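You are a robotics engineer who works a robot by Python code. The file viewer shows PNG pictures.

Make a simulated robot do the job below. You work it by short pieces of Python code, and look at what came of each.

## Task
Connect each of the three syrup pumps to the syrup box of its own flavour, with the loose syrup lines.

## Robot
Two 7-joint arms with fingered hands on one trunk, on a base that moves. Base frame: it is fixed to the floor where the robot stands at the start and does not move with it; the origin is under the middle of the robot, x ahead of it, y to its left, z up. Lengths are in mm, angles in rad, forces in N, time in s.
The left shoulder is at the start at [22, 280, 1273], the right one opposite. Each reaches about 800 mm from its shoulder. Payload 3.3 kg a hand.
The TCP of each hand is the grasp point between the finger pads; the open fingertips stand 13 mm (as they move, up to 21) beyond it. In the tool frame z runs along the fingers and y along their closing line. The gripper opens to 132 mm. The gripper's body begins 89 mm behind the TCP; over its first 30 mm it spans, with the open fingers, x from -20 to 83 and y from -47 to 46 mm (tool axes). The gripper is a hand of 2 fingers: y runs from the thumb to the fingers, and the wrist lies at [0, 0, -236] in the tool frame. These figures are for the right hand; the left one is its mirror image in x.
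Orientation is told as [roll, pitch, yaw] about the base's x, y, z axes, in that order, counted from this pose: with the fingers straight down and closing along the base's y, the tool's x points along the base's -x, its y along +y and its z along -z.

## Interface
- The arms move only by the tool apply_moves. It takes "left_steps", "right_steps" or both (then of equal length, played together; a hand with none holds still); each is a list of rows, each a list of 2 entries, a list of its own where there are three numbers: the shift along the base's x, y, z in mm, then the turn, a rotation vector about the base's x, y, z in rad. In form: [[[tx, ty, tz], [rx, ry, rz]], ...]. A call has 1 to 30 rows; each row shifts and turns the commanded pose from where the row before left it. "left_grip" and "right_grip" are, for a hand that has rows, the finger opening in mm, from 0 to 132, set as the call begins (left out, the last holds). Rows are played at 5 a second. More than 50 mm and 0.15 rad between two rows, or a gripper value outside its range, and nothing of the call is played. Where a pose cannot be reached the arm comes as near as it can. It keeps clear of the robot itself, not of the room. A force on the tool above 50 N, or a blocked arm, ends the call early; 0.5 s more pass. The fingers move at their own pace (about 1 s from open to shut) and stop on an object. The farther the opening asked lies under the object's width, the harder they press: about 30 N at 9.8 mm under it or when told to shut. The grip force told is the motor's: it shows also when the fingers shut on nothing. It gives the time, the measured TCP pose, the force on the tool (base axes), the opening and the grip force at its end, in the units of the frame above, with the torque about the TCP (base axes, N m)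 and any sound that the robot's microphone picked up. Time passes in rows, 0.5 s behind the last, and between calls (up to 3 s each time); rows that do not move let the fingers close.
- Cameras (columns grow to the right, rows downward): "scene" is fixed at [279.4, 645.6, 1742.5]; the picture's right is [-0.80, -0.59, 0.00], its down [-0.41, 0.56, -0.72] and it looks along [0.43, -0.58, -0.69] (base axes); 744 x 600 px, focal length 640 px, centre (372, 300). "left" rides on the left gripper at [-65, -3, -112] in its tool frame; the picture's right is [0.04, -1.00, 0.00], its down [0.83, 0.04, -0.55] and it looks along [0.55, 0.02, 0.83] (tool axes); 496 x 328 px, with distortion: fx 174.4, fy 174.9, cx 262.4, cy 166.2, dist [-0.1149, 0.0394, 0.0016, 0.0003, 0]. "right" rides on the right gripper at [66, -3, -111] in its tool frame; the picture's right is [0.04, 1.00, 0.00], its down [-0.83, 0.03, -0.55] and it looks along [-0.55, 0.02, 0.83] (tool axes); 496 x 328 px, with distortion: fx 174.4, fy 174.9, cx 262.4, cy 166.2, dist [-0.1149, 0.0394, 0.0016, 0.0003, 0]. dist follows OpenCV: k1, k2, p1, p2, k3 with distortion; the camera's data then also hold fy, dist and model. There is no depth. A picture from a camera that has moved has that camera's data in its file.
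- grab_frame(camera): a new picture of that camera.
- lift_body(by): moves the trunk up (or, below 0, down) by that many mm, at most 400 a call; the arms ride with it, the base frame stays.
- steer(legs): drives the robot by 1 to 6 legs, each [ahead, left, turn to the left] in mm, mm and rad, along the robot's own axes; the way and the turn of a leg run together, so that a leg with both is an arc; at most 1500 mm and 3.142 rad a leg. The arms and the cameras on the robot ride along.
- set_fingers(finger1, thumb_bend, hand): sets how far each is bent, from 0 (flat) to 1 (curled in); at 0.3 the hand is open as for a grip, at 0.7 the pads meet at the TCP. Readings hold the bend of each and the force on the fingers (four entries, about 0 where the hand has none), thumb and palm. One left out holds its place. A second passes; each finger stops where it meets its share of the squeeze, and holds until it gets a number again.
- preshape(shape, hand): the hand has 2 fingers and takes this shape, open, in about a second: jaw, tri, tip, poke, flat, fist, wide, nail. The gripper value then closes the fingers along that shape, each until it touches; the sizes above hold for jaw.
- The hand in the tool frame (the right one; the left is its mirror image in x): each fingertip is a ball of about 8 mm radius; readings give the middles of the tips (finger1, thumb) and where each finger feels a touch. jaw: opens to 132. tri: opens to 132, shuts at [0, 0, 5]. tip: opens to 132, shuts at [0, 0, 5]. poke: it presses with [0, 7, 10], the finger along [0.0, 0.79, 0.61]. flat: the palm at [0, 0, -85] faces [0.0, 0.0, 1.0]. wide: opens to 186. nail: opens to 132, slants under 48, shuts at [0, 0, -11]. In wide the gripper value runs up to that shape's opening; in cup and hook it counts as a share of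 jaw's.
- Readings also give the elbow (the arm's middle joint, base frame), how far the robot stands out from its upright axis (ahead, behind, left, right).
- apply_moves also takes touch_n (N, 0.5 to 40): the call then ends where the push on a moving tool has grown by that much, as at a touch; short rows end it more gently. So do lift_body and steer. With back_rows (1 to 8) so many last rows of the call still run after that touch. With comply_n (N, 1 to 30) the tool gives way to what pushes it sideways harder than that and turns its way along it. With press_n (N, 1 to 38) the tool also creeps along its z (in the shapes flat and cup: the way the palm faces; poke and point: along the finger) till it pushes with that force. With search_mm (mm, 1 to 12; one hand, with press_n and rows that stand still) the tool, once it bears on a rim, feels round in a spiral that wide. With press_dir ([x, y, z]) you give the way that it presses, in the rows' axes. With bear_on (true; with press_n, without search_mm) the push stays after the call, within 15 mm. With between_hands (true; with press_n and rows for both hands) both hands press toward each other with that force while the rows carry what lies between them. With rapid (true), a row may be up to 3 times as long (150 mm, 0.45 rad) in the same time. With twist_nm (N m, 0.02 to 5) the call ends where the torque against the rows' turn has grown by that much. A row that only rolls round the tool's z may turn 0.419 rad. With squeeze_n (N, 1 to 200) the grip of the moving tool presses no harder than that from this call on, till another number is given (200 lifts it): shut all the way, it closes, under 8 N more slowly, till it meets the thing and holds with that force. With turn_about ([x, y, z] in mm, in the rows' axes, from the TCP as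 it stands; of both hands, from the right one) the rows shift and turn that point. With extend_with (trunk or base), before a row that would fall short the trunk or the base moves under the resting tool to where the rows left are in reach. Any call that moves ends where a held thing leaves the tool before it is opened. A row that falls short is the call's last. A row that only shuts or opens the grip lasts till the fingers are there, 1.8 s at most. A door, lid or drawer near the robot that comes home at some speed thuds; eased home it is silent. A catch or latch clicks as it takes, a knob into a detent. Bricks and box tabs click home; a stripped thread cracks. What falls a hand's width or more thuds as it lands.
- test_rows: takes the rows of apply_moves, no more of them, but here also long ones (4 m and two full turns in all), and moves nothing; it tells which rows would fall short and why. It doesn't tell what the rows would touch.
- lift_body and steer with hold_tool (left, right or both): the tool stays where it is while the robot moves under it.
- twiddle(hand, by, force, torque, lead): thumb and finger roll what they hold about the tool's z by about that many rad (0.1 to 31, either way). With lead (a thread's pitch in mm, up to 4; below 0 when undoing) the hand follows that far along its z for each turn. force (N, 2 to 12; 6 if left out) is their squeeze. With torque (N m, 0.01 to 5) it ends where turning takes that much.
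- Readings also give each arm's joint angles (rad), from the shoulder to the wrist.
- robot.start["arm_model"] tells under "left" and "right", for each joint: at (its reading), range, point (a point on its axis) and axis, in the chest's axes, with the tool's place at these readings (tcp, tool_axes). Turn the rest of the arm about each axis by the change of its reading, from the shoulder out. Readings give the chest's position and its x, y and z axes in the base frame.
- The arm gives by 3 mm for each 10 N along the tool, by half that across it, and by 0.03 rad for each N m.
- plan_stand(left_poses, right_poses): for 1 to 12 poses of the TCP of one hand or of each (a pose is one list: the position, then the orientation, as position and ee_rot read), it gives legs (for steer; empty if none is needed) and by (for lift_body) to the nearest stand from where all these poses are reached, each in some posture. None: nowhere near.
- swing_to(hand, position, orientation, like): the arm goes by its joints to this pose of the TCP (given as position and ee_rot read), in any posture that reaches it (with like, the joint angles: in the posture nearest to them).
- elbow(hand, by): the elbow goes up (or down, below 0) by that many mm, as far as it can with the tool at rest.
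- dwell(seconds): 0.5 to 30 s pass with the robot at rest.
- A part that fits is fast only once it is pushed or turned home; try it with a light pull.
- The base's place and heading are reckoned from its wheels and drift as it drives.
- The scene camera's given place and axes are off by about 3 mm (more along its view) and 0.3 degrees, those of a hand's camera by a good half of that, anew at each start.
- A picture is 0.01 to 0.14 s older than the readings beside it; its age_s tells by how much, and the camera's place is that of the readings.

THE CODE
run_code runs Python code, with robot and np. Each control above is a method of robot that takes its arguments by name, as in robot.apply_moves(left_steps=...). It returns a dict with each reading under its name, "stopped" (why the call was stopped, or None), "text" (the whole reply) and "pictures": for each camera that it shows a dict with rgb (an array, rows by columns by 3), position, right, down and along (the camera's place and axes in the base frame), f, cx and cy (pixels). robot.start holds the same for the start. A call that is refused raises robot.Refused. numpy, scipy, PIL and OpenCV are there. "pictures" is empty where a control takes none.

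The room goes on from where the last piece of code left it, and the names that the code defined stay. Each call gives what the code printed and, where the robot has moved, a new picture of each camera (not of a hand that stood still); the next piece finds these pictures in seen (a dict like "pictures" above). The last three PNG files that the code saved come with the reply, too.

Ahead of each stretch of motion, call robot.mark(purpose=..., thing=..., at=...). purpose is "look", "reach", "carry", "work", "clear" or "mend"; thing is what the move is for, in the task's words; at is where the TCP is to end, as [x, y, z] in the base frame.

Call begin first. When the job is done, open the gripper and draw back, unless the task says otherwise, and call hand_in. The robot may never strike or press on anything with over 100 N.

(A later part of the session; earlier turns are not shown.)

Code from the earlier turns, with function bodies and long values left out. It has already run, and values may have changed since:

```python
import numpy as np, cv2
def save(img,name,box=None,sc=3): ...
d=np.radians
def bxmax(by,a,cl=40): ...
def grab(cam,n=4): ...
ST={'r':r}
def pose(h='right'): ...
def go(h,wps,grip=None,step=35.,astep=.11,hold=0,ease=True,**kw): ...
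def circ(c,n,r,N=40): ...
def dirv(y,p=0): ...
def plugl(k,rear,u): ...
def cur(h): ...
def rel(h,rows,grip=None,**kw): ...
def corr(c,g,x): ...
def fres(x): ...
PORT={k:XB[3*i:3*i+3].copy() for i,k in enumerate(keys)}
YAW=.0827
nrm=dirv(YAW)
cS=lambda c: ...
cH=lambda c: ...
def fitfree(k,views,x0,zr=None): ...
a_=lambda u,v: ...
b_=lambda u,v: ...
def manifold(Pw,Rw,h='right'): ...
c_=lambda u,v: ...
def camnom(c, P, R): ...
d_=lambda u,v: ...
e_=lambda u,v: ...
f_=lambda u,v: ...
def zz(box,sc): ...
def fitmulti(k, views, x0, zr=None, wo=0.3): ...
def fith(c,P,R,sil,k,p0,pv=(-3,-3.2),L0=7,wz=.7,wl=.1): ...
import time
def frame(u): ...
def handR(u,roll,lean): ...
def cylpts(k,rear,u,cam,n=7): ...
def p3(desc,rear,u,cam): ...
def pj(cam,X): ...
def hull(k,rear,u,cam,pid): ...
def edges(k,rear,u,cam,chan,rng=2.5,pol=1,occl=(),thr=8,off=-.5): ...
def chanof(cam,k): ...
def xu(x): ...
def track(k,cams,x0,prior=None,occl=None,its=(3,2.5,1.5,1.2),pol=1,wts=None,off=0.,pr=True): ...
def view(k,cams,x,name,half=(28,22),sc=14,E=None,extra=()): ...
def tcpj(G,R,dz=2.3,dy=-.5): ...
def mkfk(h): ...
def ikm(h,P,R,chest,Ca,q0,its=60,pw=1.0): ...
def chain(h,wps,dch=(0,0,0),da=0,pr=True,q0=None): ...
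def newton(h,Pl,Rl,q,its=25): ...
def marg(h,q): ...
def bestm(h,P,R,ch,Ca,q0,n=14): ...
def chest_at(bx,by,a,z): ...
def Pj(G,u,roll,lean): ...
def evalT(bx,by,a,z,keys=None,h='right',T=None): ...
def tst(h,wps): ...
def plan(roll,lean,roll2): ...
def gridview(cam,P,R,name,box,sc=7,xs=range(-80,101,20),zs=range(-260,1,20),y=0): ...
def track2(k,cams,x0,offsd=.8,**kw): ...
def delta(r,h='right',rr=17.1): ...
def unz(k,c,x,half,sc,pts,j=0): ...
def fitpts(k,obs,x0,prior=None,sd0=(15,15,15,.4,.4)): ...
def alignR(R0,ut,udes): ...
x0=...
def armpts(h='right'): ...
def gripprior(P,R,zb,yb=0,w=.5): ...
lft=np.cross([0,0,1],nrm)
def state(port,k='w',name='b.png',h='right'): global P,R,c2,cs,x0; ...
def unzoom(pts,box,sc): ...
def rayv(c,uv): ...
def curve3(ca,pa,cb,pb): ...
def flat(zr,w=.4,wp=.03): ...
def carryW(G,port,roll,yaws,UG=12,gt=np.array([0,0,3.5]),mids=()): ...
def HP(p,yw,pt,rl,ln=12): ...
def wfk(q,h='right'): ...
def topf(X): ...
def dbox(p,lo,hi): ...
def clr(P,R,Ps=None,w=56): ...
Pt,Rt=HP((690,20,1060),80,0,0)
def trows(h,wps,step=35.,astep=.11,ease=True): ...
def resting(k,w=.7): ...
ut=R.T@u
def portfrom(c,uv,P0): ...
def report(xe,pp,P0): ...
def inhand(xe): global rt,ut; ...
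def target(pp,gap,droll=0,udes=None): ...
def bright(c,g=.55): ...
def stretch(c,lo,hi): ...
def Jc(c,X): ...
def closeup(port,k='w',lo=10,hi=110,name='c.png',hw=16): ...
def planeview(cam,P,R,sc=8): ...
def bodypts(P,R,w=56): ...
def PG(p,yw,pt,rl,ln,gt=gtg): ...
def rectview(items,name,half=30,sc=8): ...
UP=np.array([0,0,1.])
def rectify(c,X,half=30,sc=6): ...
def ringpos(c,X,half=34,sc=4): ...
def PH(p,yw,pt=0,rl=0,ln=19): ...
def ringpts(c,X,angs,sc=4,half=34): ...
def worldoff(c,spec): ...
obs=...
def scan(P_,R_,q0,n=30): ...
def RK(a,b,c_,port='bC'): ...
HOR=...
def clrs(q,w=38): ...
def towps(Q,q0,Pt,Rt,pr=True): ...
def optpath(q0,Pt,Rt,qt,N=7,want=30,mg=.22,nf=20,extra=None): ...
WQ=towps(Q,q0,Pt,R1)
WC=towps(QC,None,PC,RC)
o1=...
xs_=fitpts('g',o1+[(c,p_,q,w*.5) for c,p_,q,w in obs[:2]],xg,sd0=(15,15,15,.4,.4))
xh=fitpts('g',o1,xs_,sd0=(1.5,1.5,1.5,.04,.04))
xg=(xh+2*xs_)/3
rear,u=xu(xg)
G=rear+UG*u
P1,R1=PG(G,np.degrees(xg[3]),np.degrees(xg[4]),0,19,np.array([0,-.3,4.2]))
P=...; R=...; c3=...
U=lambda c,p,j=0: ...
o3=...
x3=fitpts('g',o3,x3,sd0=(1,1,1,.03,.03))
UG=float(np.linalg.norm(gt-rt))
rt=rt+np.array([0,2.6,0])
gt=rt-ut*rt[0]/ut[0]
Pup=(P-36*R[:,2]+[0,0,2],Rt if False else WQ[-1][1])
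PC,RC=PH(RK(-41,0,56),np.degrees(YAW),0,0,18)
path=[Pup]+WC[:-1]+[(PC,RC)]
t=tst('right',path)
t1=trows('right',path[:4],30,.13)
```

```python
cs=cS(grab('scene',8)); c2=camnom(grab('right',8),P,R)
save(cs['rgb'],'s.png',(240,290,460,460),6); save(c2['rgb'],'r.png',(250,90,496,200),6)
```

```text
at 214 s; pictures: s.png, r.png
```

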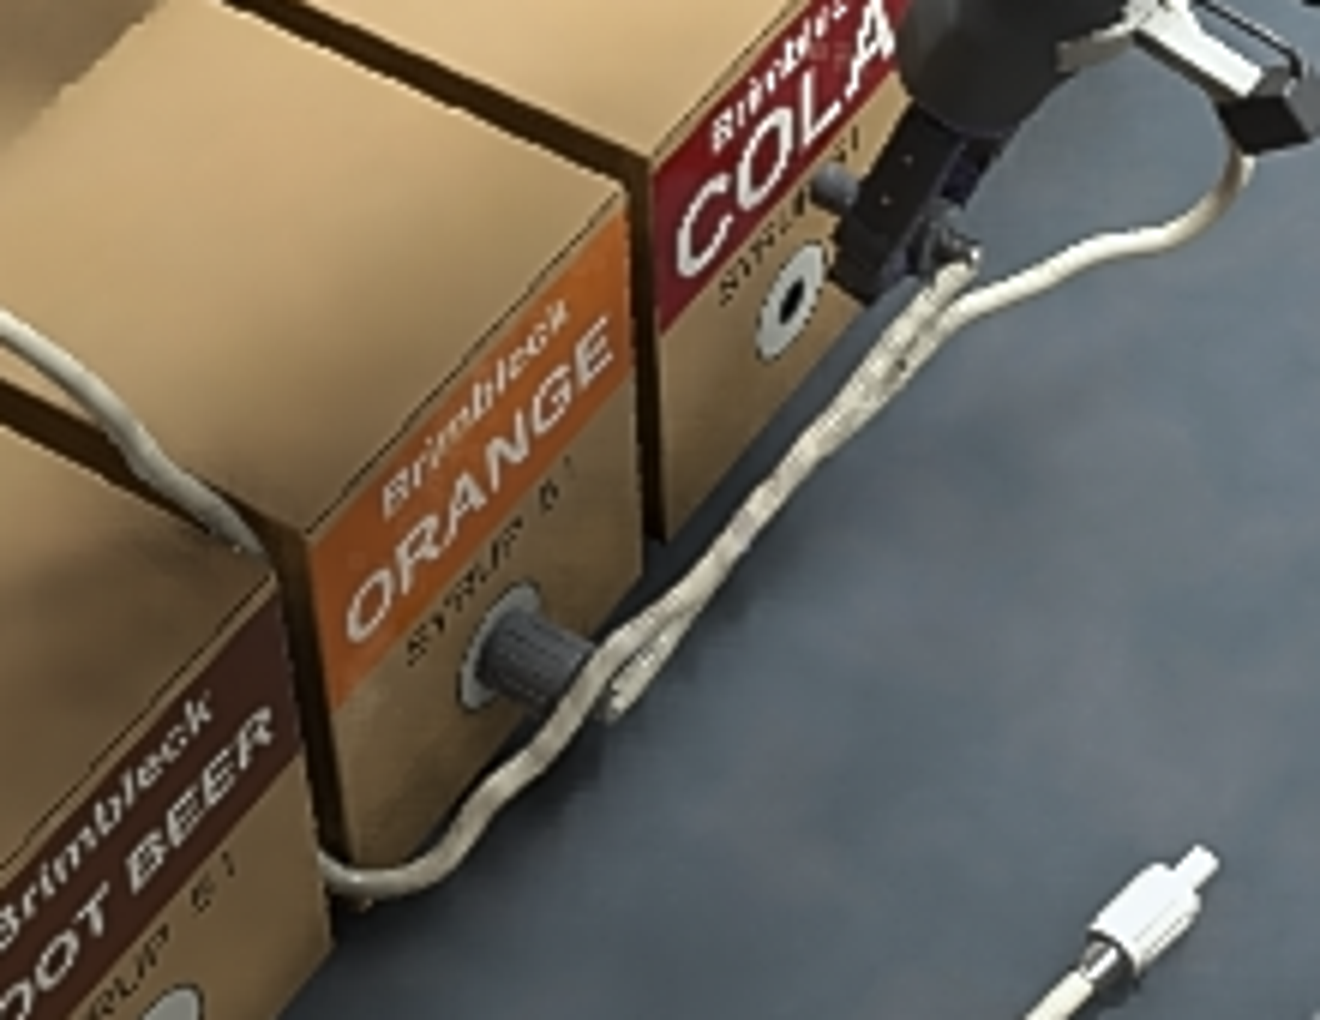

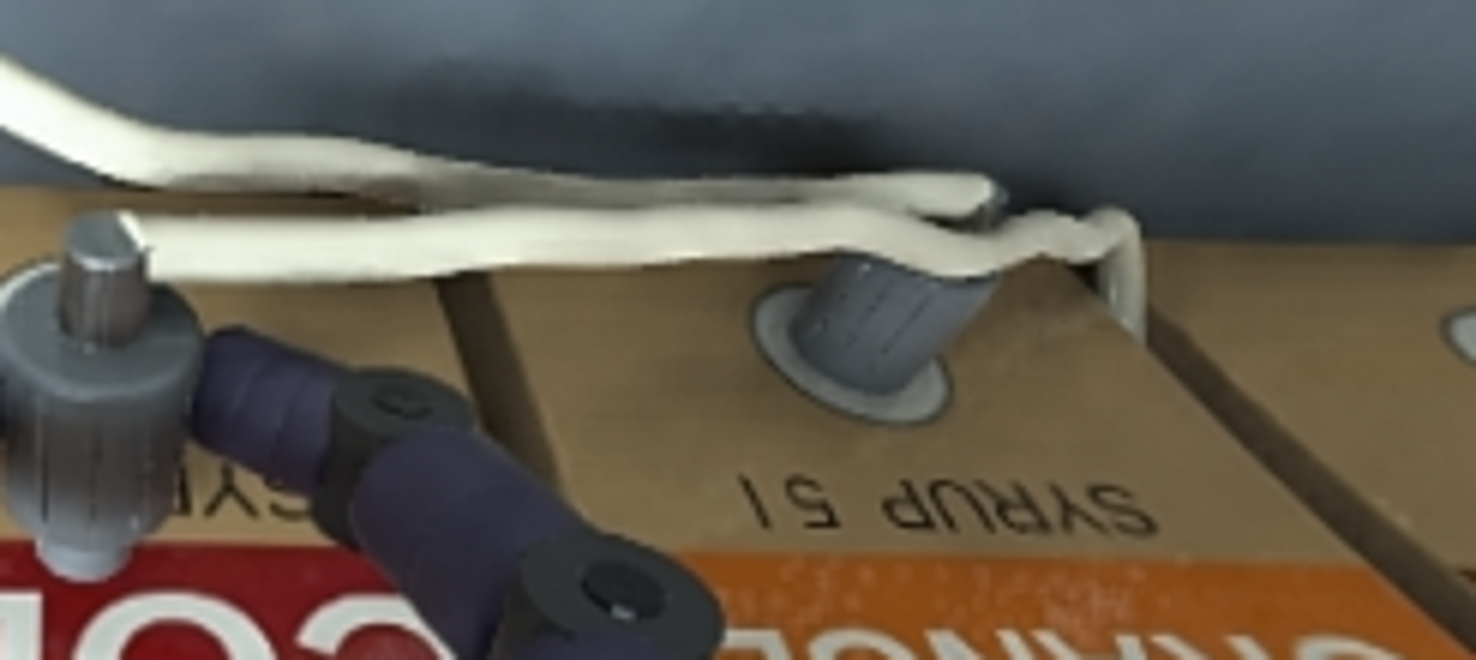

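```python
wo=worldoff(c2,[('bL',range(0,360,20)),('bO',range(30,200,12)),('bR',range(150,230,15))])
rectview([(c2,PORT[k]+wo) for k in('bL','bC','bO')],'a.png',sc=6)
U=lambda c,p,j=0:unz('g',c,x0,(42,42),9,p,j)
obs=[(c2,0,U(c2,[(243,240),(555,245),(250,470),(522,475),(295,540),(475,542)]),1),(c2,1,U(c2,[(378,612),(315,580),(443,582)]),1),(c2,2,U(c2,[(402,268),(338,170),(470,190)]),1)]
xe=fitpts('g',obs,x0,prior=gripprior(P,R,4.6,1.8,.7),sd0=(8,8,8,.2,.2)); report(xe,PORT['bC']+wo,PORT['bC'])
view('g',[bright(c2,.8),bright(cs,.8)],xe,'b.png',half=(42,42),sc=9,extra=[circ(PORT['bC']+wo,nrm,18.8)])
```

```text
off [ 0.78  2.02 -0.77] [ 0.   18.91] rms 1.06
rear [704.4   4.6 919.9] yaw,pitch [4.5 3.7] sd [0.7 0.1 0.6 0.3 0.7] res px [ 0.1  0.3  0.1  0.  -0.3  0.   0.3 -0.1 -0.1  0.1 -0.1 -0.3  0.1  0. ]
port off [ 0.78  2.02 -0.77] nose rel [-9.29 -0.13 57.45] dir [-0.24  3.67] u_tool [-0.97  0.    0.22] rear tool [10.    1.92  2.4 ]
at 214 s; pictures: a.png, b.png
```

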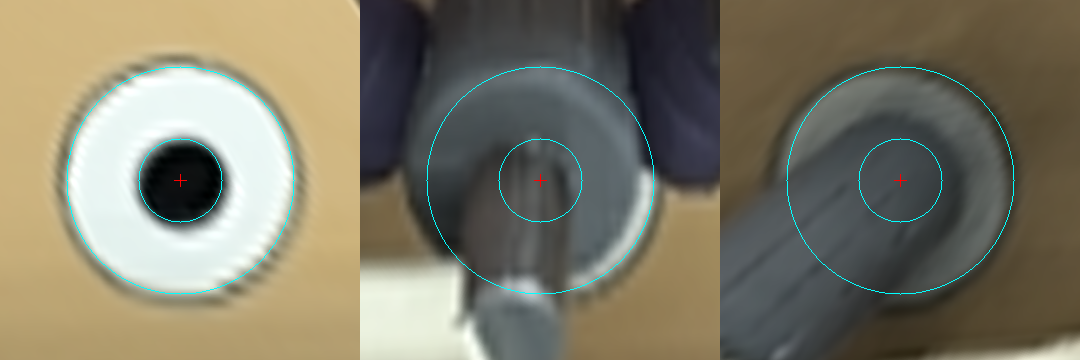

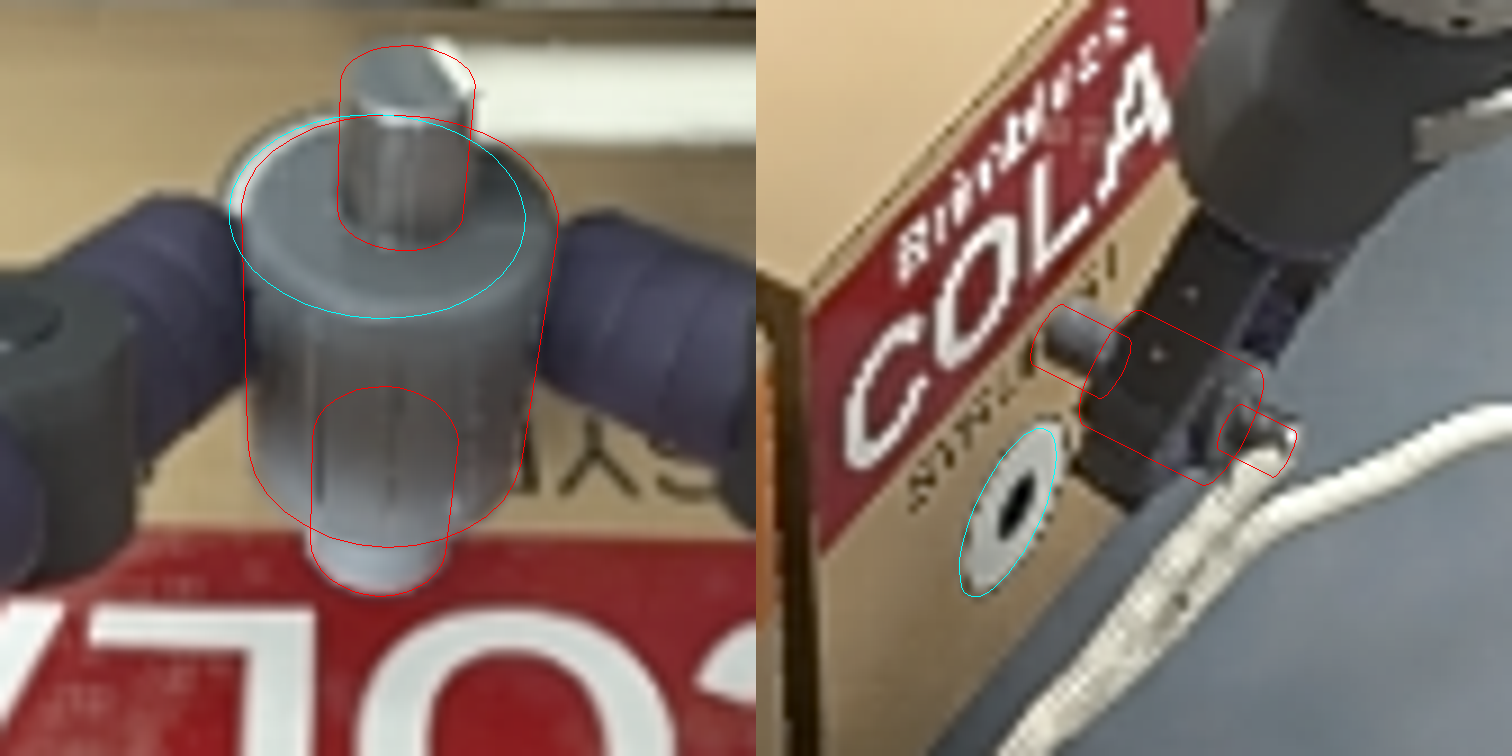

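```python
inhand(xe); pp=PORT['bC']+wo
Pn,Rn=target(pp,6,0,dirv(YAW,d(2.7))); print(clr(Pn+21*nrm,Rn,None,20))
robot.mark(purpose='carry',thing='grey plug of the cola line',at=Pn.tolist())
r=go('right',[(P+(Pn-P)*[1,1,.3],Rn),(Pn,Rn)],step=12); state(pp,'g')
```

```text
(6, 9)
t 216.2 stopped: None
  position [715.2, 1.1, 868.9];  ee_rot [0.002, -0.28, 0.077];  contact_force [-0.5, 0.2, 0.0];  wrist_torque [0.0, 0.03, -0.01];  width 20.4;  gripper_force 24.0;  fingertips [[0.8, 18.7, 4.4], [0.4, -14.4, 4.2]];  touch [[0.4, 14.2, 4.4], [0.1, -10.9, 4.2]];  finger forces [23.0, 0.0, 0.0, 0.1, 22.9, 0.1];  bend [0.64, 0.65];  joint angles [-0.707, 1.721, -1.421, 1.651, 0.614, -0.23, 1.396];
nose rel [-7.7 -2.5  0.9] force [-0.5  0.2  0. ] delta (array([0., 0.]), array([-1.6, -1.5]))
at 216 s; pictures: scene, right, b.png
```

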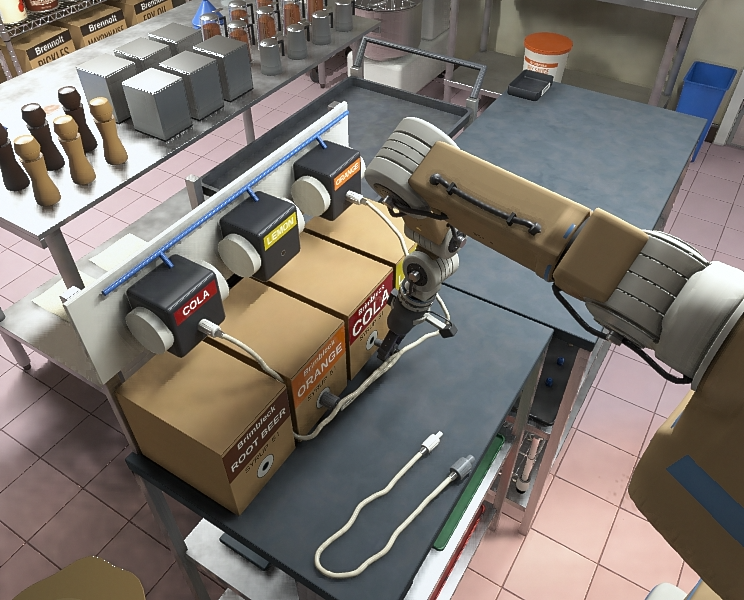

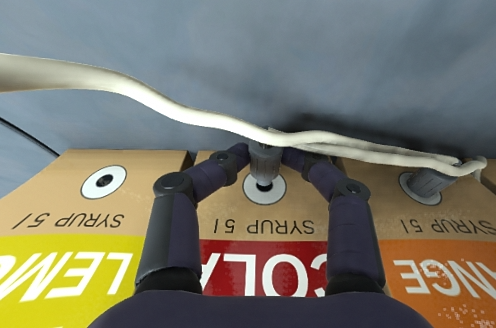

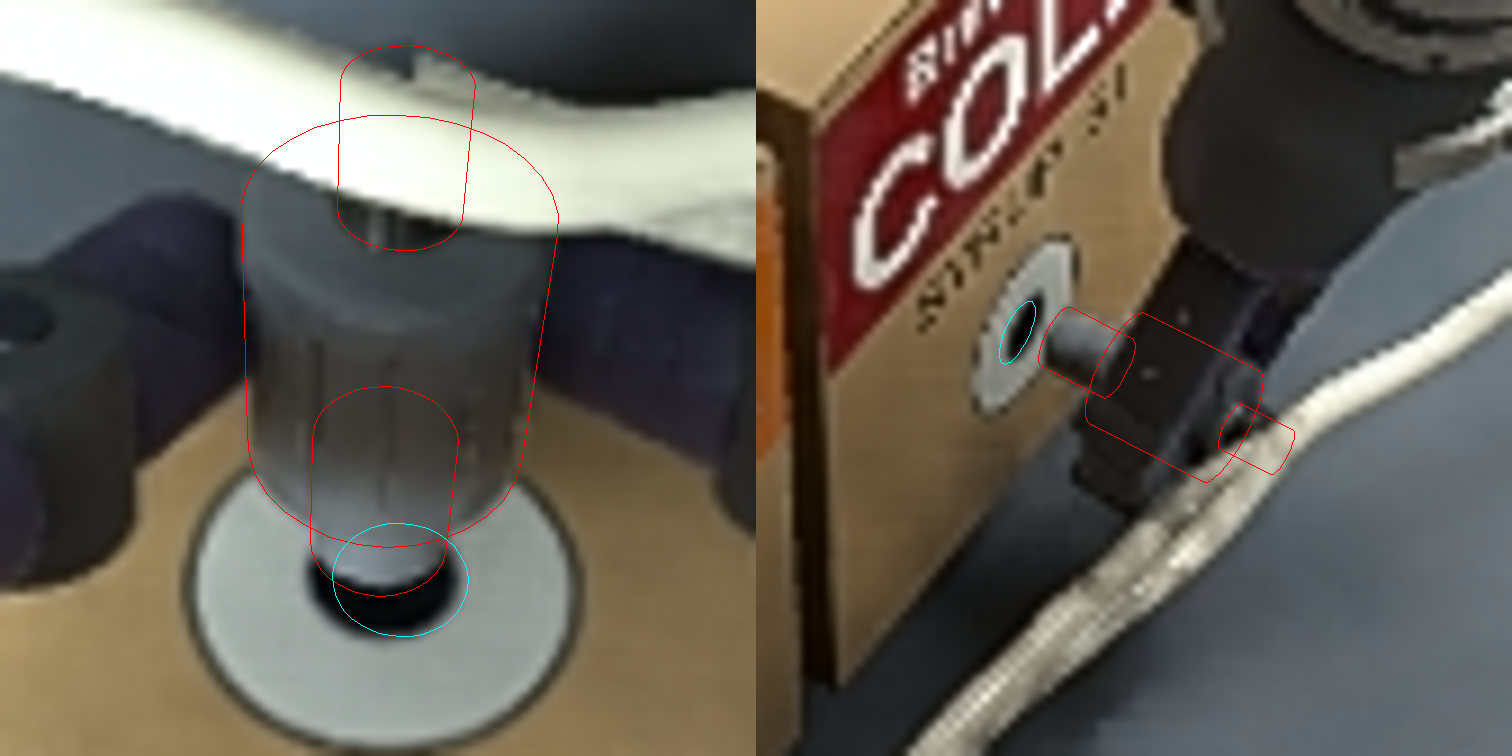

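```python
c2=camnom(grab('right',8),P,R)
wo=worldoff(c2,[('bC',range(-20,201,10)),('bL',range(0,360,20)),('bO',range(100,200,12))]); pp=PORT['bC']+wo
U=lambda c,p,j=0:unz('g',c,x0,(42,42),9,p,j)
obs=[(c2,0,U(c2,[(241,240),(555,245),(252,465),(522,468),(295,520),(475,520)]),1),(c2,1,U(c2,[(380,586),(318,555),(443,555)]),1),(c2,2,U(c2,[(400,252)]),.7)]
xe=fitpts('g',obs,x0,prior=gripprior(P,R,4.5,1.8,.7),sd0=(2,2,2,.2,.2)); report(xe,pp,PORT['bC'])
view('g',[bright(c2,.8),bright(cs,.8)],xe,'b.png',half=(42,42),sc=9,extra=[circ(pp,nrm,7.3),circ(pp,nrm,18.8)])
```

```text
off [-0.16  0.26  0.01] [ 0.   18.98] rms 0.14
rear [705.6   2.1 864.5] yaw,pitch [4.9 1.2] sd [0.7 0.2 0.6 0.4 0.7] res px [ 0.1  0.  -0.2 -0.4 -0.4  0.   0.3 -0.  -0.   0.1 -0.1 -0. ]
port off [-0.16  0.26  0.01] nose rel [-7.25 -0.7  -0.61] dir [0.14 1.19] u_tool [-0.97  0.01  0.26] rear tool [10.32  1.75  1.64]
at 216 s; pictures: b.png
```

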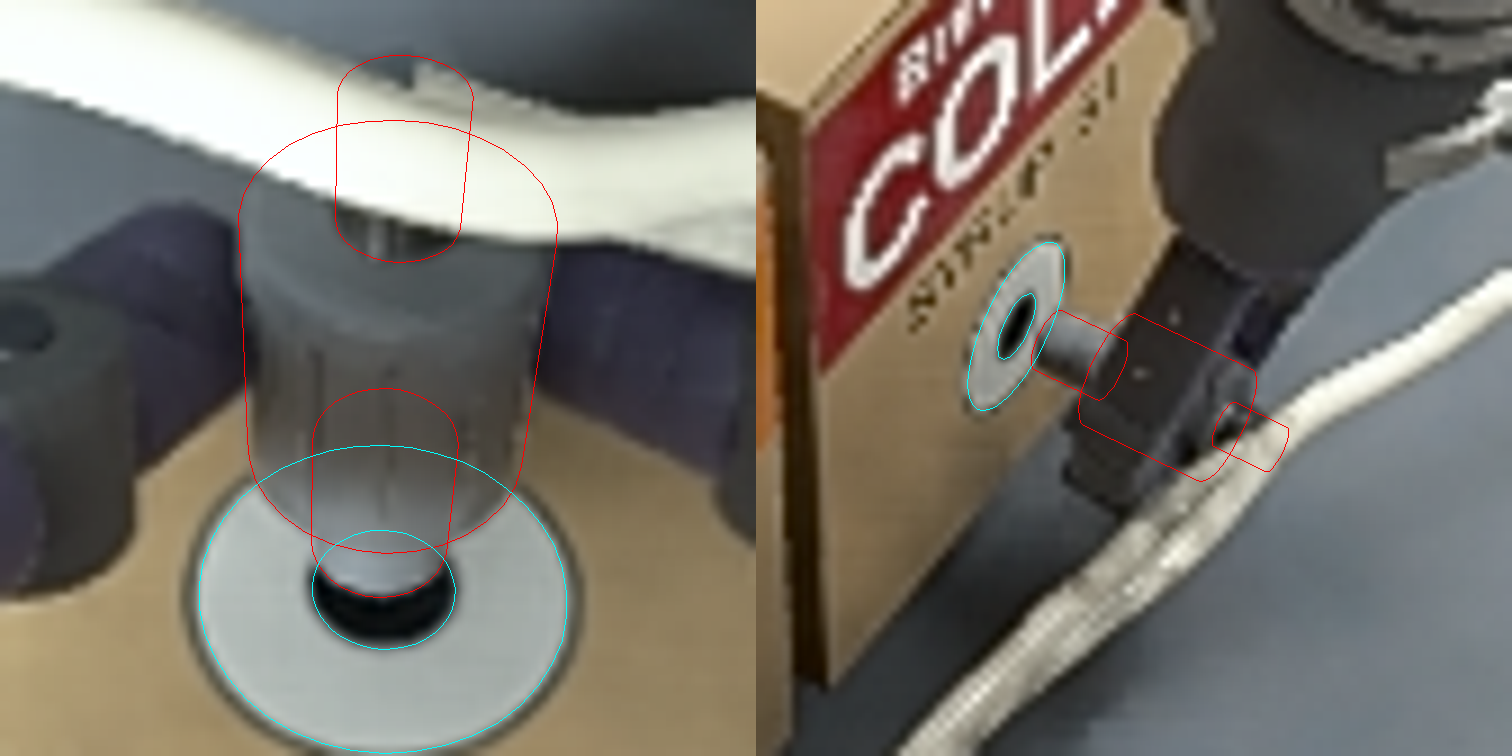

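```python
inhand(xe); P0=P.copy(); lat=.7*lft+.9*UP
robot.mark(purpose='work',thing='grey plug into the cola box',at=(P+22*nrm).tolist())
r=rel('right',[((lat+nrm*2).tolist(),[0,0,0])]+[((nrm*2.8).tolist(),[0,0,0])]*5,touch_n=5)
adv=(pose()[0]-P0)@nrm; print('advanced',adv)
if adv>11.5:
    r=rel('right',[((nrm*(22.3-adv+7)/6).tolist(),[0,0,0])]*6,touch_n=20)
state(pp,'g')
```

```text
t 218.2 stopped: stopped in row 6 (right hand): the force on the tool changed by as much as was asked; the commanded pose now lies on the row's line, as far along as the tool got
  position [727.7, 3.2, 870.4];  ee_rot [0.002, -0.276, 0.085];  contact_force [-3.5, -0.2, -0.8];  wrist_torque [-0.01, 0.02, 0.01];  width 20.0;  gripper_force 24.2;  fingertips [[-0.5, 18.8, 4.1], [0.4, -14.4, 4.2]];  touch [[0.4, 14.9, 4.3], [-0.5, -9.7, 3.7]];  finger forces [23.6, 0.0, 0.1, 0.0, 23.5, 0.0];  bend [0.64, 0.65];  joint angles [-0.7, 1.719, -1.417, 1.599, 0.6, -0.185, 1.417];
advanced 12.630750898824461
t 219.9 stopped: None
  position [737.8, 4.6, 869.2];  ee_rot [0.005, -0.266, 0.084];  contact_force [-13.6, 0.5, 0.0];  wrist_torque [0.03, 0.05, 0.03];  width 20.1;  gripper_force 24.0;  fingertips [[-0.5, 18.8, 4.1], [0.4, -14.4, 4.2]];  touch [[0.6, 13.3, 3.7], [-0.6, -9.4, 4.3]];  finger forces [25.2, 0.1, 0.1, 0.1, 23.5, 0.0];  bend [0.64, 0.65];  joint angles [-0.693, 1.71, -1.408, 1.534, 0.579, -0.126, 1.449];
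  > heard: snap
nose rel [15.5  1.2 -0.8] force [-13.5   1.6   0. ] delta (array([-1.3,  0.3]), array([ 3.4, -3.5]))
at 220 s; pictures: scene, right, b.png
```

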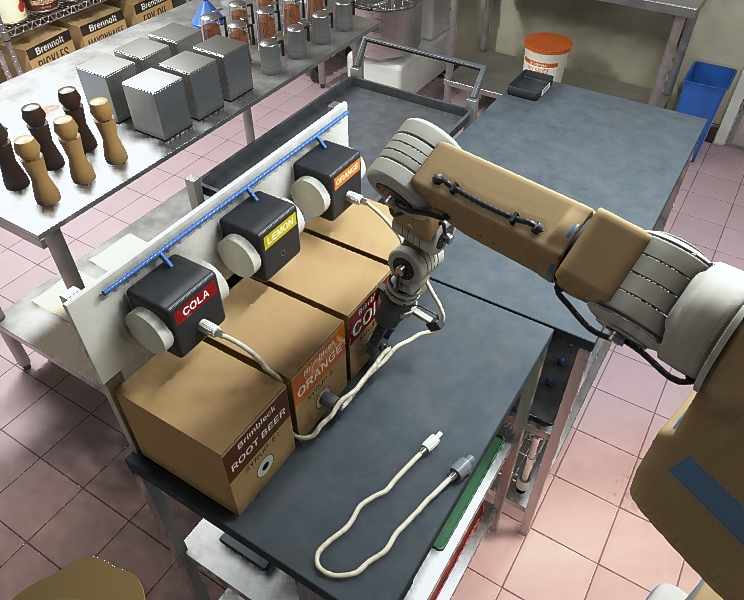

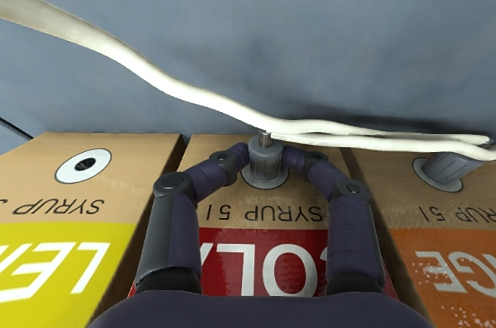

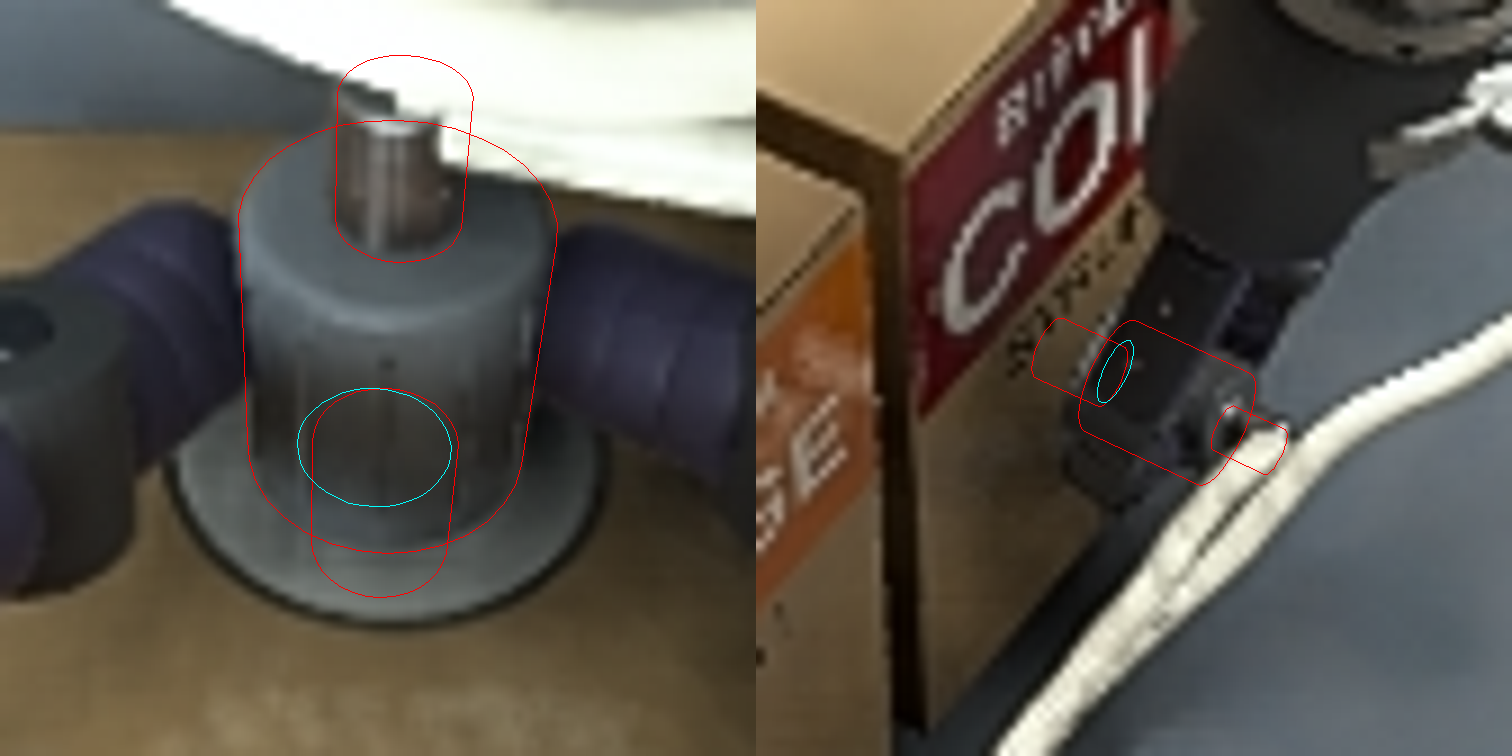

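```python
r=rel('right',[((-nrm*3.7).tolist(),[0,0,0])]*3); fn=np.array(r['right_contact_force'])@nrm; print('pull',fn)
if fn<2.5:
    r=rel('right',[((-nrm*2).tolist(),[0,0,0])]); print('pull',np.array(r['right_contact_force'])@nrm)
P,R=pose(); Pc=P+70*UP-16*nrm
robot.mark(purpose='clear',thing='grey plug of the cola line',at=Pc.tolist())
r=rel('right',[([0,0,0],[0,0,0])]+[(((Pc-P)*f).tolist(),[0,0,0]) for f in(.15,.35,.5)],grip=36)
P,R=pose(); cr=camnom(grab('right',6),P,R); cs=cS(grab('scene',8))
xw1,E=track('w',[cs],np.r_[559,117,831.3,d(-96),0],prior=flat(831.3),its=(4,3,2,1.5))
xg1=np.r_[495,133,834.7,d(-101),0]
view('w',[cs],xw1,'b.png',E=E,half=(45,30),sc=14,extra=plugl('g',*xu(xg1)))
```

```text
t 220.8 stopped: None
  position [738.4, 5.9, 870.1];  ee_rot [0.001, -0.282, 0.088];  contact_force [4.1, -0.4, -0.6];  wrist_torque [-0.01, 0.01, -0.03];  width 20.1;  gripper_force 23.8;  fingertips [[-0.5, 18.8, 4.1], [0.4, -14.4, 4.2]];  touch [[0.2, 14.4, 3.4], [-0.4, -9.7, 4.7]];  finger forces [22.9, 0.0, 0.0, 0.0, 23.7, 0.1];  bend [0.64, 0.65];  joint angles [-0.693, 1.717, -1.414, 1.569, 0.588, -0.166, 1.431];
pull 4.052945138952387
t 223.4 stopped: None
  position [716.8, 2.5, 940.0];  ee_rot [0.002, -0.277, 0.086];  contact_force [-0.1, 0.2, 0.3];  wrist_torque [0.03, 0.04, 0.0];  width 36.1;  gripper_force 0.0;  fingertips [[0.7, 25.9, 5.1], [-0.2, -25.6, 4.4]];  finger forces [0.0, 0.0, 0.0, 0.1, 0.1, 0.0];  bend [0.59, 0.59];  joint angles [-0.74, 1.908, -1.606, 1.801, 0.831, -0.192, 1.401];
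rear [558.5 122.4 831.4] yaw,pitch [-96.   -0.5] sd [0.32 0.47 0.54] [0.77 1.56] n [35] rms 0.2
at 223 s; pictures: scene, right, b.png
```

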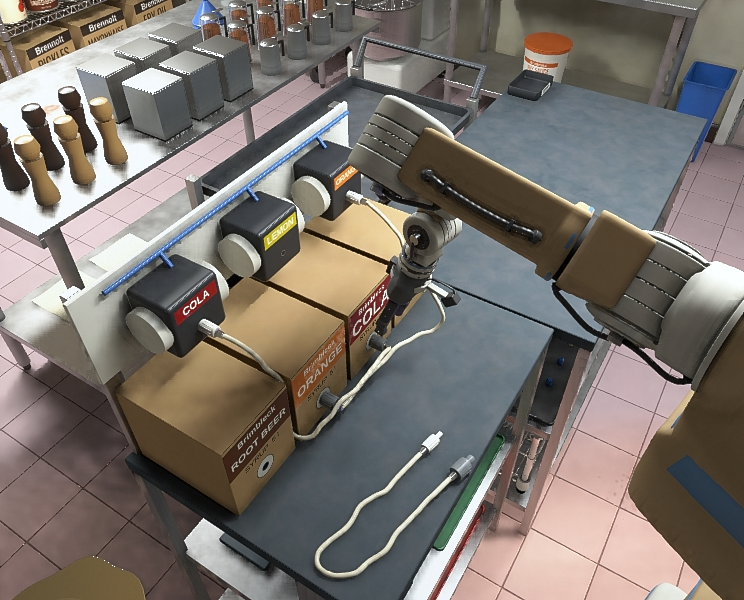

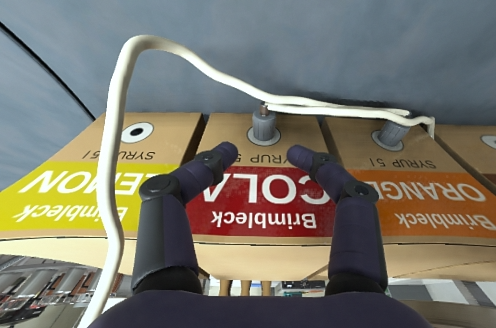

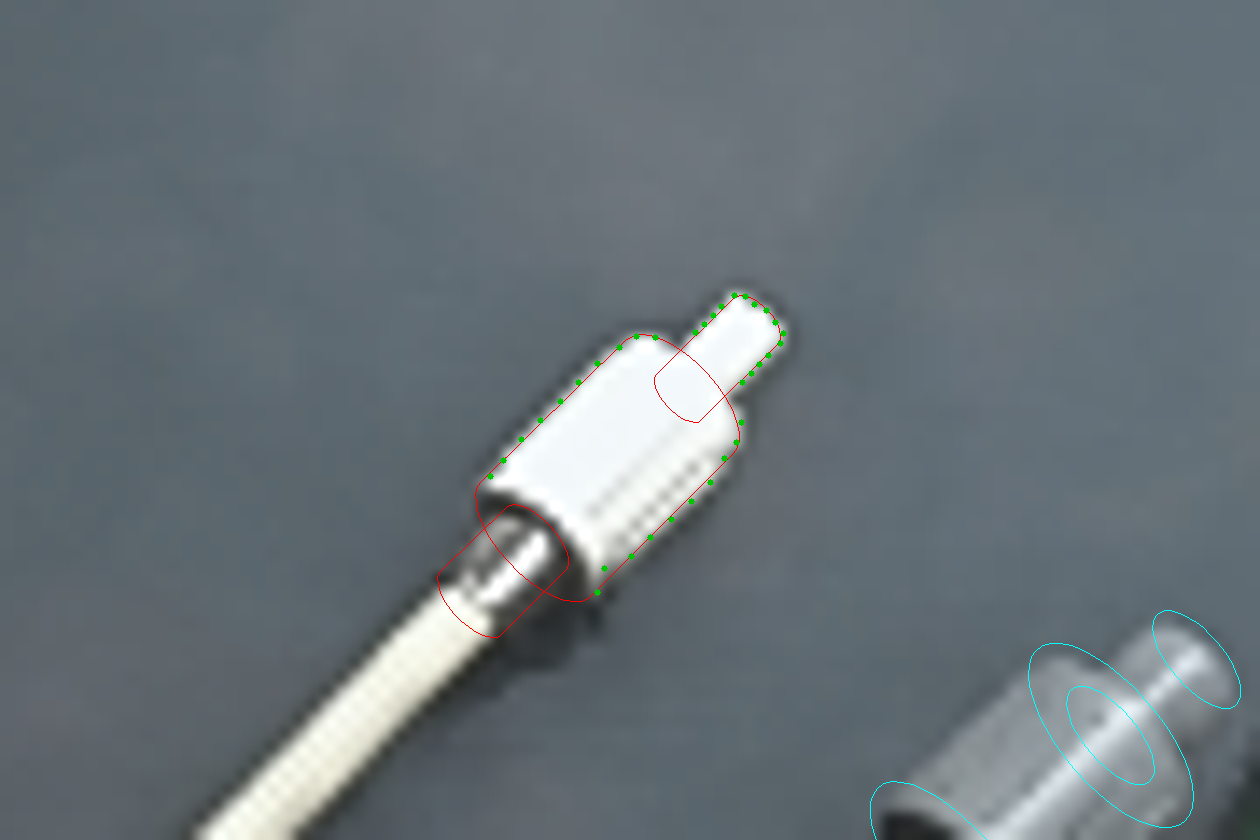

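```python
ch=np.array(ST['r']['chest position']); Ca=np.array(ST['r']['chest axes']); q0=np.array(ST['r']['right_joint angles'])
rear,u=xu(xw1); UG=12; G=rear+UG*u; G[2]=831.3; yw=np.degrees(xw1[3])
def bests(P_,R_,qs,j7=None):
    L=[q for q0_ in qs for q in scan(P_,R_,q0_,14)]; q=max(L,key=lambda q:marg('right',q)); return round(marg('right',q),2),np.round(q,2)
for ln in(5,12,20):
    P1,R1=PG(G,yw,0,0,ln); print('grasp',ln,bests(P1,R1,[[-.9,1.6,-1.2,2,1.2,-.2,2.8]]))
for ln in(12,20):
  for rl in(30,45,60,70):
    for g_ in(-40,-15):
        print('pL',ln,rl,g_,bests(*PG(PORT['pL']+nrm*g_,np.degrees(YAW),0,rl,ln),[[.3,2,-1.9,1.8,0,-.6,1.]]))
```

```text
grasp 5 (np.float64(0.01), array([ 2.07,  2.27, -2.55,  1.98, -1.23, -0.54,  2.89]))
grasp 12 (np.float64(-0.24), array([ 1.93,  1.84, -2.8 ,  1.97, -0.98, -0.39,  3.21]))
grasp 20 (np.float64(-0.48), array([-1.48,  1.73,  0.31,  1.92, -0.77, -0.2 ,  3.49]))
pL 12 30 -40 (np.float64(0.39), array([-0.39,  2.18, -0.8 ,  1.42, -0.89,  0.38,  1.19]))
pL 12 30 -15 (np.float64(0.45), array([-0.48,  2.11, -0.72,  1.23, -0.93,  0.44,  1.09]))
pL 12 45 -40 (np.float64(0.33), array([-0.82,  2.18, -0.48,  1.28, -1.09,  0.39,  1.19]))
pL 12 45 -15 (np.float64(0.2), array([-0.95,  2.12, -0.35,  1.04, -1.16,  0.42,  1.03]))
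pL 12 60 -40 (np.float64(-0.2), array([ 1.69,  1.11, -2.6 ,  0.73, -1.66, -0.09,  0.8 ]))
pL 12 60 -15 (np.float64(-0.06), array([-0.09,  1.09,  0.42,  1.15, -0.03, -2.06, -1.19]))
pL 12 70 -40 (np.float64(-0.22), array([ 0.05,  0.98,  0.51,  1.1 , -0.73, -2.22, -0.64]))
pL 12 70 -15 (np.float64(-0.03), array([ 0.68,  1.12, -0.04,  0.42, -1.26, -1.99, -0.09]))
pL 20 30 -40 (np.float64(0.43), array([-0.12,  2.13, -0.84,  1.59, -1.01,  0.07,  1.21]))
pL 20 30 -15 (np.float64(0.44), array([-0.18,  2.08, -0.78,  1.43, -1.03,  0.11,  1.11]))
pL 20 45 -40 (np.float64(0.35), array([-0.64,  2.16, -0.52,  1.49, -1.11,  0.11,  1.28]))
pL 20 45 -15 (np.float64(0.35), array([-0.72,  2.12, -0.46,  1.32, -1.12,  0.15,  1.18]))
pL 20 60 -40 (np.float64(-0.21), array([ 1.96,  1.21, -2.78,  1.13, -1.67, -0.26,  1.06]))
pL 20 60 -15 (np.float64(-0.14), array([ 1.8 ,  1.19, -2.64,  0.9 , -1.61, -0.26,  0.88]))
pL 20 70 -40 (np.float64(-0.18), array([ 1.64,  1.06, -2.73,  0.95, -1.65, -0.14,  1.02]))
pL 20 70 -15 (np.float64(-0.06), array([-0.18,  1.06,  0.41,  1.24, -0.35, -2.06, -0.9 ]))
at 223 s; pictures: none, as the robot has not moved
```

```python
T2={'w1g':(PG(G,yw,0,0,16),[[-.9,1.6,-1.2,2,1.2,-.2,2.8],[1.8,2.,-2.4,1.9,-1,-.4,2.8]]),
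 'pL':(PG(PORT['pL']-nrm*25,np.degrees(YAW),0,55,16),[[-.6,2.1,-.5,1.5,-1.1,.1,1.2],[1.5,2,-2.3,1.4,-.5,-1.4,0]]),
 'g1a':(PG((500,90,835),-110,0,0,18),[[-.9,1.6,-1.2,2,1.2,-.2,2.8]]),
 'g1b':(PG((462,60,815),-150,-38,0,18),[[-.95,.8,-.8,2.1,1.2,-.9,2.7]]),
 'bL':(PG(PORT['bL']-nrm*20,np.degrees(YAW),0,0,18),[[-.5,1.7,-1.5,1.3,.6,0,1.],[1.,1.8,-2.2,1.2,-.3,0,1.]])}
def ev2(bx,by,a,z):
    c_,C_=chest_at(bx,by,a,z); return np.round([max(bestm('right',*p,c_,C_,q,10)[0] for q in qs) for p,qs in T2.values()],2)
res=[];t0=time.time()
for a in(1.42,1.1,.8):
  for sx in(330,385):
    for sy in(190,240,290):
      for z in(1330,1250):
        bx,by=sx-281*np.sin(a),sy+281*np.cos(a)
        if bx>bxmax(by,a)+1 or time.time()-t0>55: continue
        res.append(((round(bx),round(by),a,z),ev2(bx,by,a,z)))
res.sort(key=lambda r:-(min(r[1][[0,1,4]])+.3*min(r[1][2:4])))
print(list(T2),len(res))
for r_ in res[:14]: print(r_)
```

```text
['w1g', 'pL', 'g1a', 'g1b', 'bL'] 14
((107, 282, 1.42, 1250), array([ 0.  ,  0.29, -0.21, -0.14, -0.03]))
((107, 232, 1.42, 1330), array([-0.04,  0.39, -0.28,  0.11,  0.14]))
((107, 282, 1.42, 1330), array([-0.02,  0.44, -0.17,  0.04, -0.11]))
((52, 232, 1.42, 1330), array([-0.01,  0.32, -0.48,  0.01, -0.04]))
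((52, 282, 1.42, 1250), array([ 0.14,  0.35, -0.23, -0.08, -0.16]))
((52, 232, 1.42, 1250), array([-0.1 ,  0.3 , -0.47, -0.09,  0.1 ]))
((80, 317, 1.1, 1330), array([-0.22,  0.1 , -0.15,  0.09,  0.07]))
((80, 317, 1.1, 1250), array([-0.14,  0.2 , -0.48,  0.03,  0.35]))
((107, 232, 1.42, 1250), array([-0.33,  0.23, -0.48, -0.12,  0.06]))
((52, 332, 1.42, 1250), array([ 0.24,  0.39, -0.04, -0.11, -9.  ]))
((107, 332, 1.42, 1330), array([-0.02,  0.47, -0.15, -0.08, -9.  ]))
((107, 332, 1.42, 1250), array([ 0.16,  0.29,  0.  , -0.16, -9.  ]))
((52, 332, 1.42, 1330), array([ 0.04,  0.55, -0.25, -0.18, -9.  ]))
((52, 282, 1.42, 1330), array([ 0.08,  0.44, -0.34, -0.1 , -9.  ]))
at 223 s; pictures: none, as the robot has not moved
```

```python
UG=10; G=rear+UG*u; G[2]=831.3
for ln in(0,-8,-15,-22):
    P1,R1=PG(G,yw,0,0,ln); L=scan(P1,R1,[-.9,1.6,-1.2,2,1.2,-.2,2.8],8); q=max([q for q in L if q[0]<.5],key=lambda q:marg('right',q)); print(ln,round(marg('right',q),2),np.round(q,2))
HCO=[RK(*p) for p in[(-39,0,0),(-38,50,2),(-36,100,8),(-33,155,10),(-25,200,-5),(-8,232,-20),(20,234,120),(50,255,180),(83,268,212)]]
HOSE=HOR+HCO
LN1=-15; P1,R1=PG(G,yw,0,0,LN1); Pt=P1-32*R1[:,2]
m,qt=bestm('right',Pt,R1,ch,Ca,[-.9,1.6,-1.2,2,1.2,-.2,2.8],4)
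Q=optpath(q0,Pt,R1,qt,N=5,extra=lambda f,P_,R_:max(0,(950-75*f)-P_[2])/5); WQ=towps(Q,q0,Pt,R1); print(trows('right',WQ,35,.13))
SW=[PG((585,103,831.5),-70,0,0,2),PG((612,98,831.3),-42,0,0,20)]
for rl in(45,52):
    CW=[PG((635,97,880),-33,8,5,20),PG((700,96,1000),-18,15,25,20),PG((790,92,1066),-2,6,rl-5,20),PG(PORT['pL']-nrm*40,np.degrees(YAW),0,rl,20),PG(PORT['pL']-nrm*8,np.degrees(YAW),0,rl,20)]
    print(rl,[clr(p,R_,None,15) for p,R_ in CW],tst('right',WQ+[(P1,R1)]+SW+CW))
```

```text
0 -0.12 [ 0.28  1.7  -1.73  2.05 -0.13 -0.35  3.12]
-8 0.03 [ 0.3   1.7  -1.96  2.04  0.24 -0.32  2.97]
-15 0.13 [ 0.48  1.65 -2.31  1.99  0.55 -0.27  2.87]
-22 0.18 [-0.87  1.54 -1.15  1.91  0.86 -0.22  2.82]
[-0.67  1.93 -1.62  1.91  0.83 -0.18  1.7 ] [685.  24. 935.] z [ 0.22  0.08 -0.97] 22 0.49
[-0.59  1.9  -1.63  1.97  0.81 -0.19  1.99] [654.  44. 920.] z [ 0.17  0.13 -0.98] 44 0.54
[-0.51  1.86 -1.63  2.02  0.78 -0.21  2.28] [622.  63. 905.] z [ 0.13  0.17 -0.98] 59 0.49
[-0.44  1.81 -1.63  2.07  0.75 -0.23  2.57] [590.  83. 890.] z [ 0.08  0.22 -0.97] 52 0.43
[-0.36  1.72 -1.63  2.08  0.71 -0.26  2.86] [556. 103. 867.] z [ 0.03  0.26 -0.97] 32 0.14
every row is in reach
45 [(48, 0), (32, 0), (59, 0), (32, 0), (0, 0)] every row is in reach
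52 [(48, 0), (32, 0), (57, 2), (32, 0), (0, 0)] every row is in reach
at 223 s; pictures: scene
```

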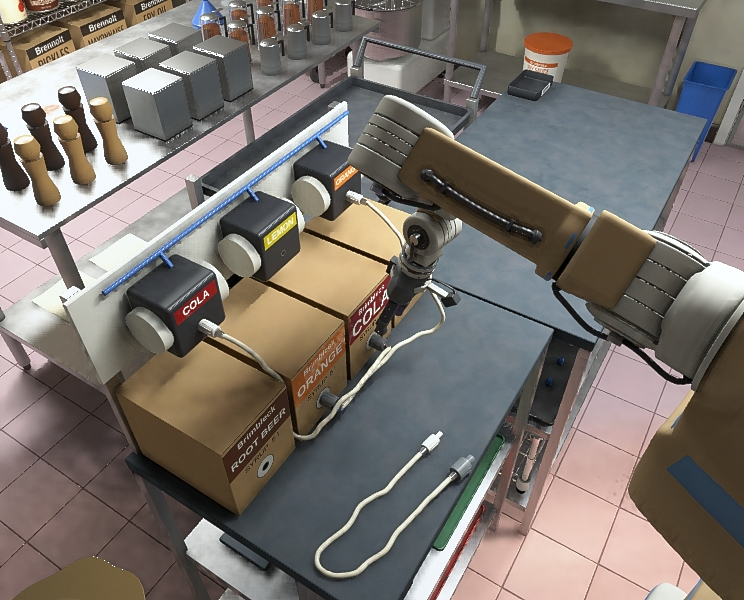

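```python
robot.mark(purpose='reach',thing='white plug of the lemon line',at=P1.tolist())
r=go('right',WQ,grip=32,astep=.13,hold=1)
P,R=pose(); c1=camnom(grab('right',6),P,R)
xw,E=track('w',[c1],xw1,its=(5,4,3,2,1.5),prior=flat(831.3,1.5,.01)); view('w',[c1],xw,'b.png',E=E,half=(34,34),sc=12)
xw_,E=track('w',[c1],xw,its=(1.5,),prior=flat(831.3,15,.01))
```

```text
t 227.4 stopped: None
  position [555.7, 102.8, 867.1];  ee_rot [-0.003, 0.254, -1.676];  contact_force [-0.1, 0.2, 1.0];  wrist_torque [-0.02, -0.02, -0.04];  width 32.5;  gripper_force 0.1;  fingertips [[0.7, 23.8, 4.3], [-0.3, -24.2, 4.3]];  finger forces [0.0, 0.1, 0.0, 0.0, 0.0, 0.0];  bend [0.6, 0.6];  joint angles [-0.469, 1.717, -1.541, 2.072, 0.733, -0.26, 2.869];
rear [557.3 124.  830.3] yaw,pitch [-95.5  -0.1] sd [0.18 0.27 0.86] [0.35 0.55] n [41] rms 0.32
rear [557.4 123.9 830.1] yaw,pitch [-95.5  -0.1] sd [0.17 0.3  0.96] [0.33 0.55] n [41] rms 0.31
at 227 s; pictures: scene, right, b.png
```

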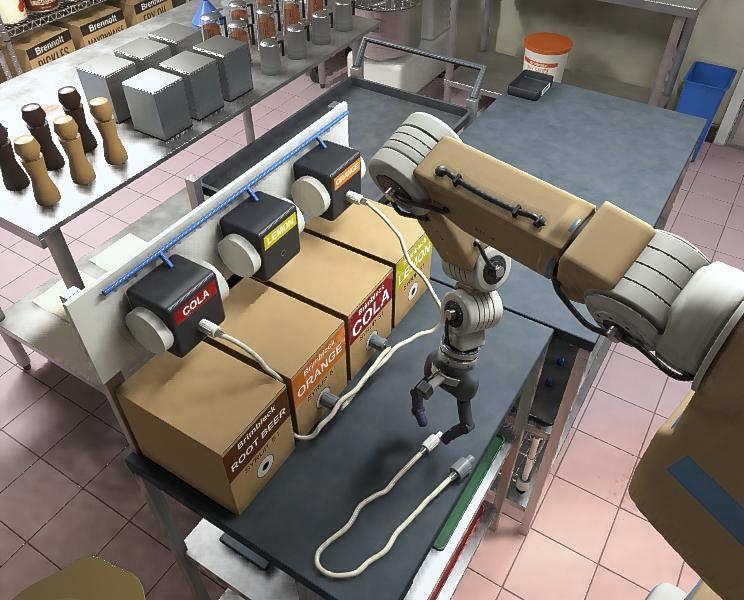

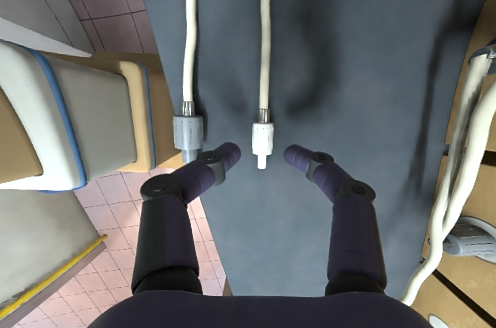

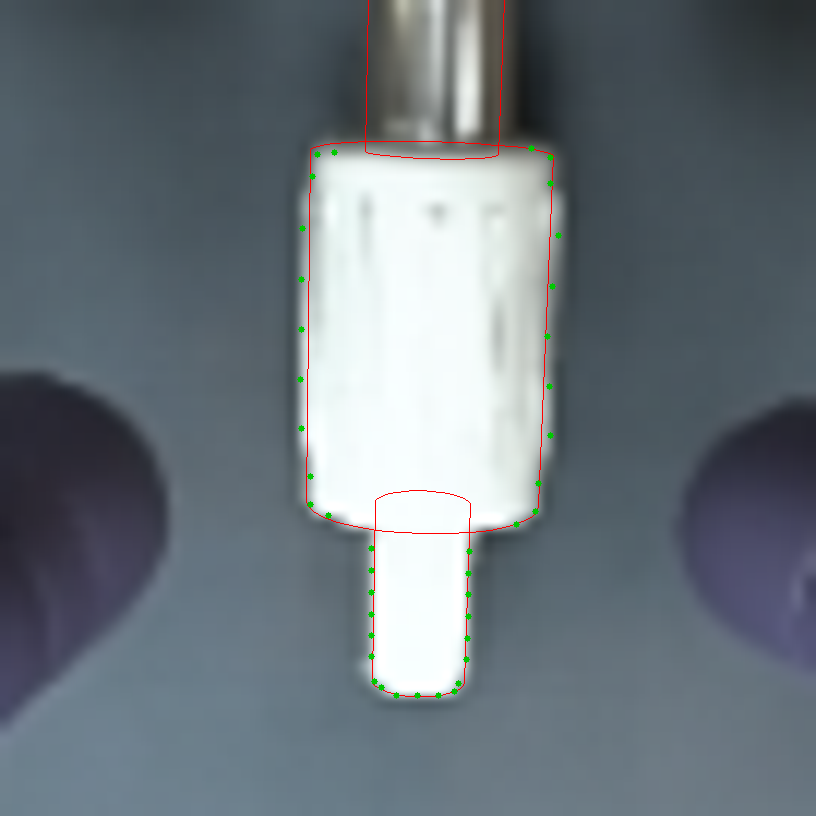

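```python
rear,u=xu(xw); G=rear+10*u; yw=np.degrees(xw[3]); P1,R1=PG(G,yw,0,0,LN1,np.array([0,0,4.5]))
r=go('right',[(P1+4*UP,R1)],step=14)
r=rel('right',[([0,0,-1.2],[0,0,0])]*7,touch_n=2)
zt=pose()[0][2]; print('touch TCP z',zt,'nominal',P1[2],r['right_contact_force'])
```

```text
t 228.4 stopped: None
  position [557.4, 112.9, 837.1];  ee_rot [0.0, 0.275, -1.667];  contact_force [0.6, 1.0, -0.7];  wrist_torque [-0.04, 0.0, 0.01];  width 32.5;  gripper_force 0.0;  fingertips [[0.7, 23.8, 4.3], [-0.3, -24.2, 4.3]];  finger forces [0.1, 0.0, 0.0, 0.1, 0.0, 0.0];  bend [0.6, 0.6];  joint angles [-0.435, 1.63, -1.491, 1.979, 0.663, -0.271, 2.882];
t 230.0 stopped: stopped in row 5 (right hand): the force on the tool changed by as much as was asked; the commanded pose now lies on the row's line, as far along as the tool got
  position [558.0, 113.4, 835.1];  ee_rot [0.0, 0.275, -1.667];  contact_force [-0.2, -0.2, -0.1];  wrist_torque [-0.03, -0.02, -0.01];  width 33.1;  gripper_force 0.0;  fingertips [[0.7, 23.8, 4.3], [-0.3, -24.2, 4.3]];  finger forces [0.0, 0.0, 0.0, 0.0, 0.0, 0.0];  bend [0.6, 0.6];  joint angles [-0.431, 1.621, -1.489, 1.972, 0.658, -0.272, 2.883];
touch TCP z 835.1 nominal 834.6165100948291 [-0.2, -0.2, -0.1]
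at 230 s; pictures: scene, right
```

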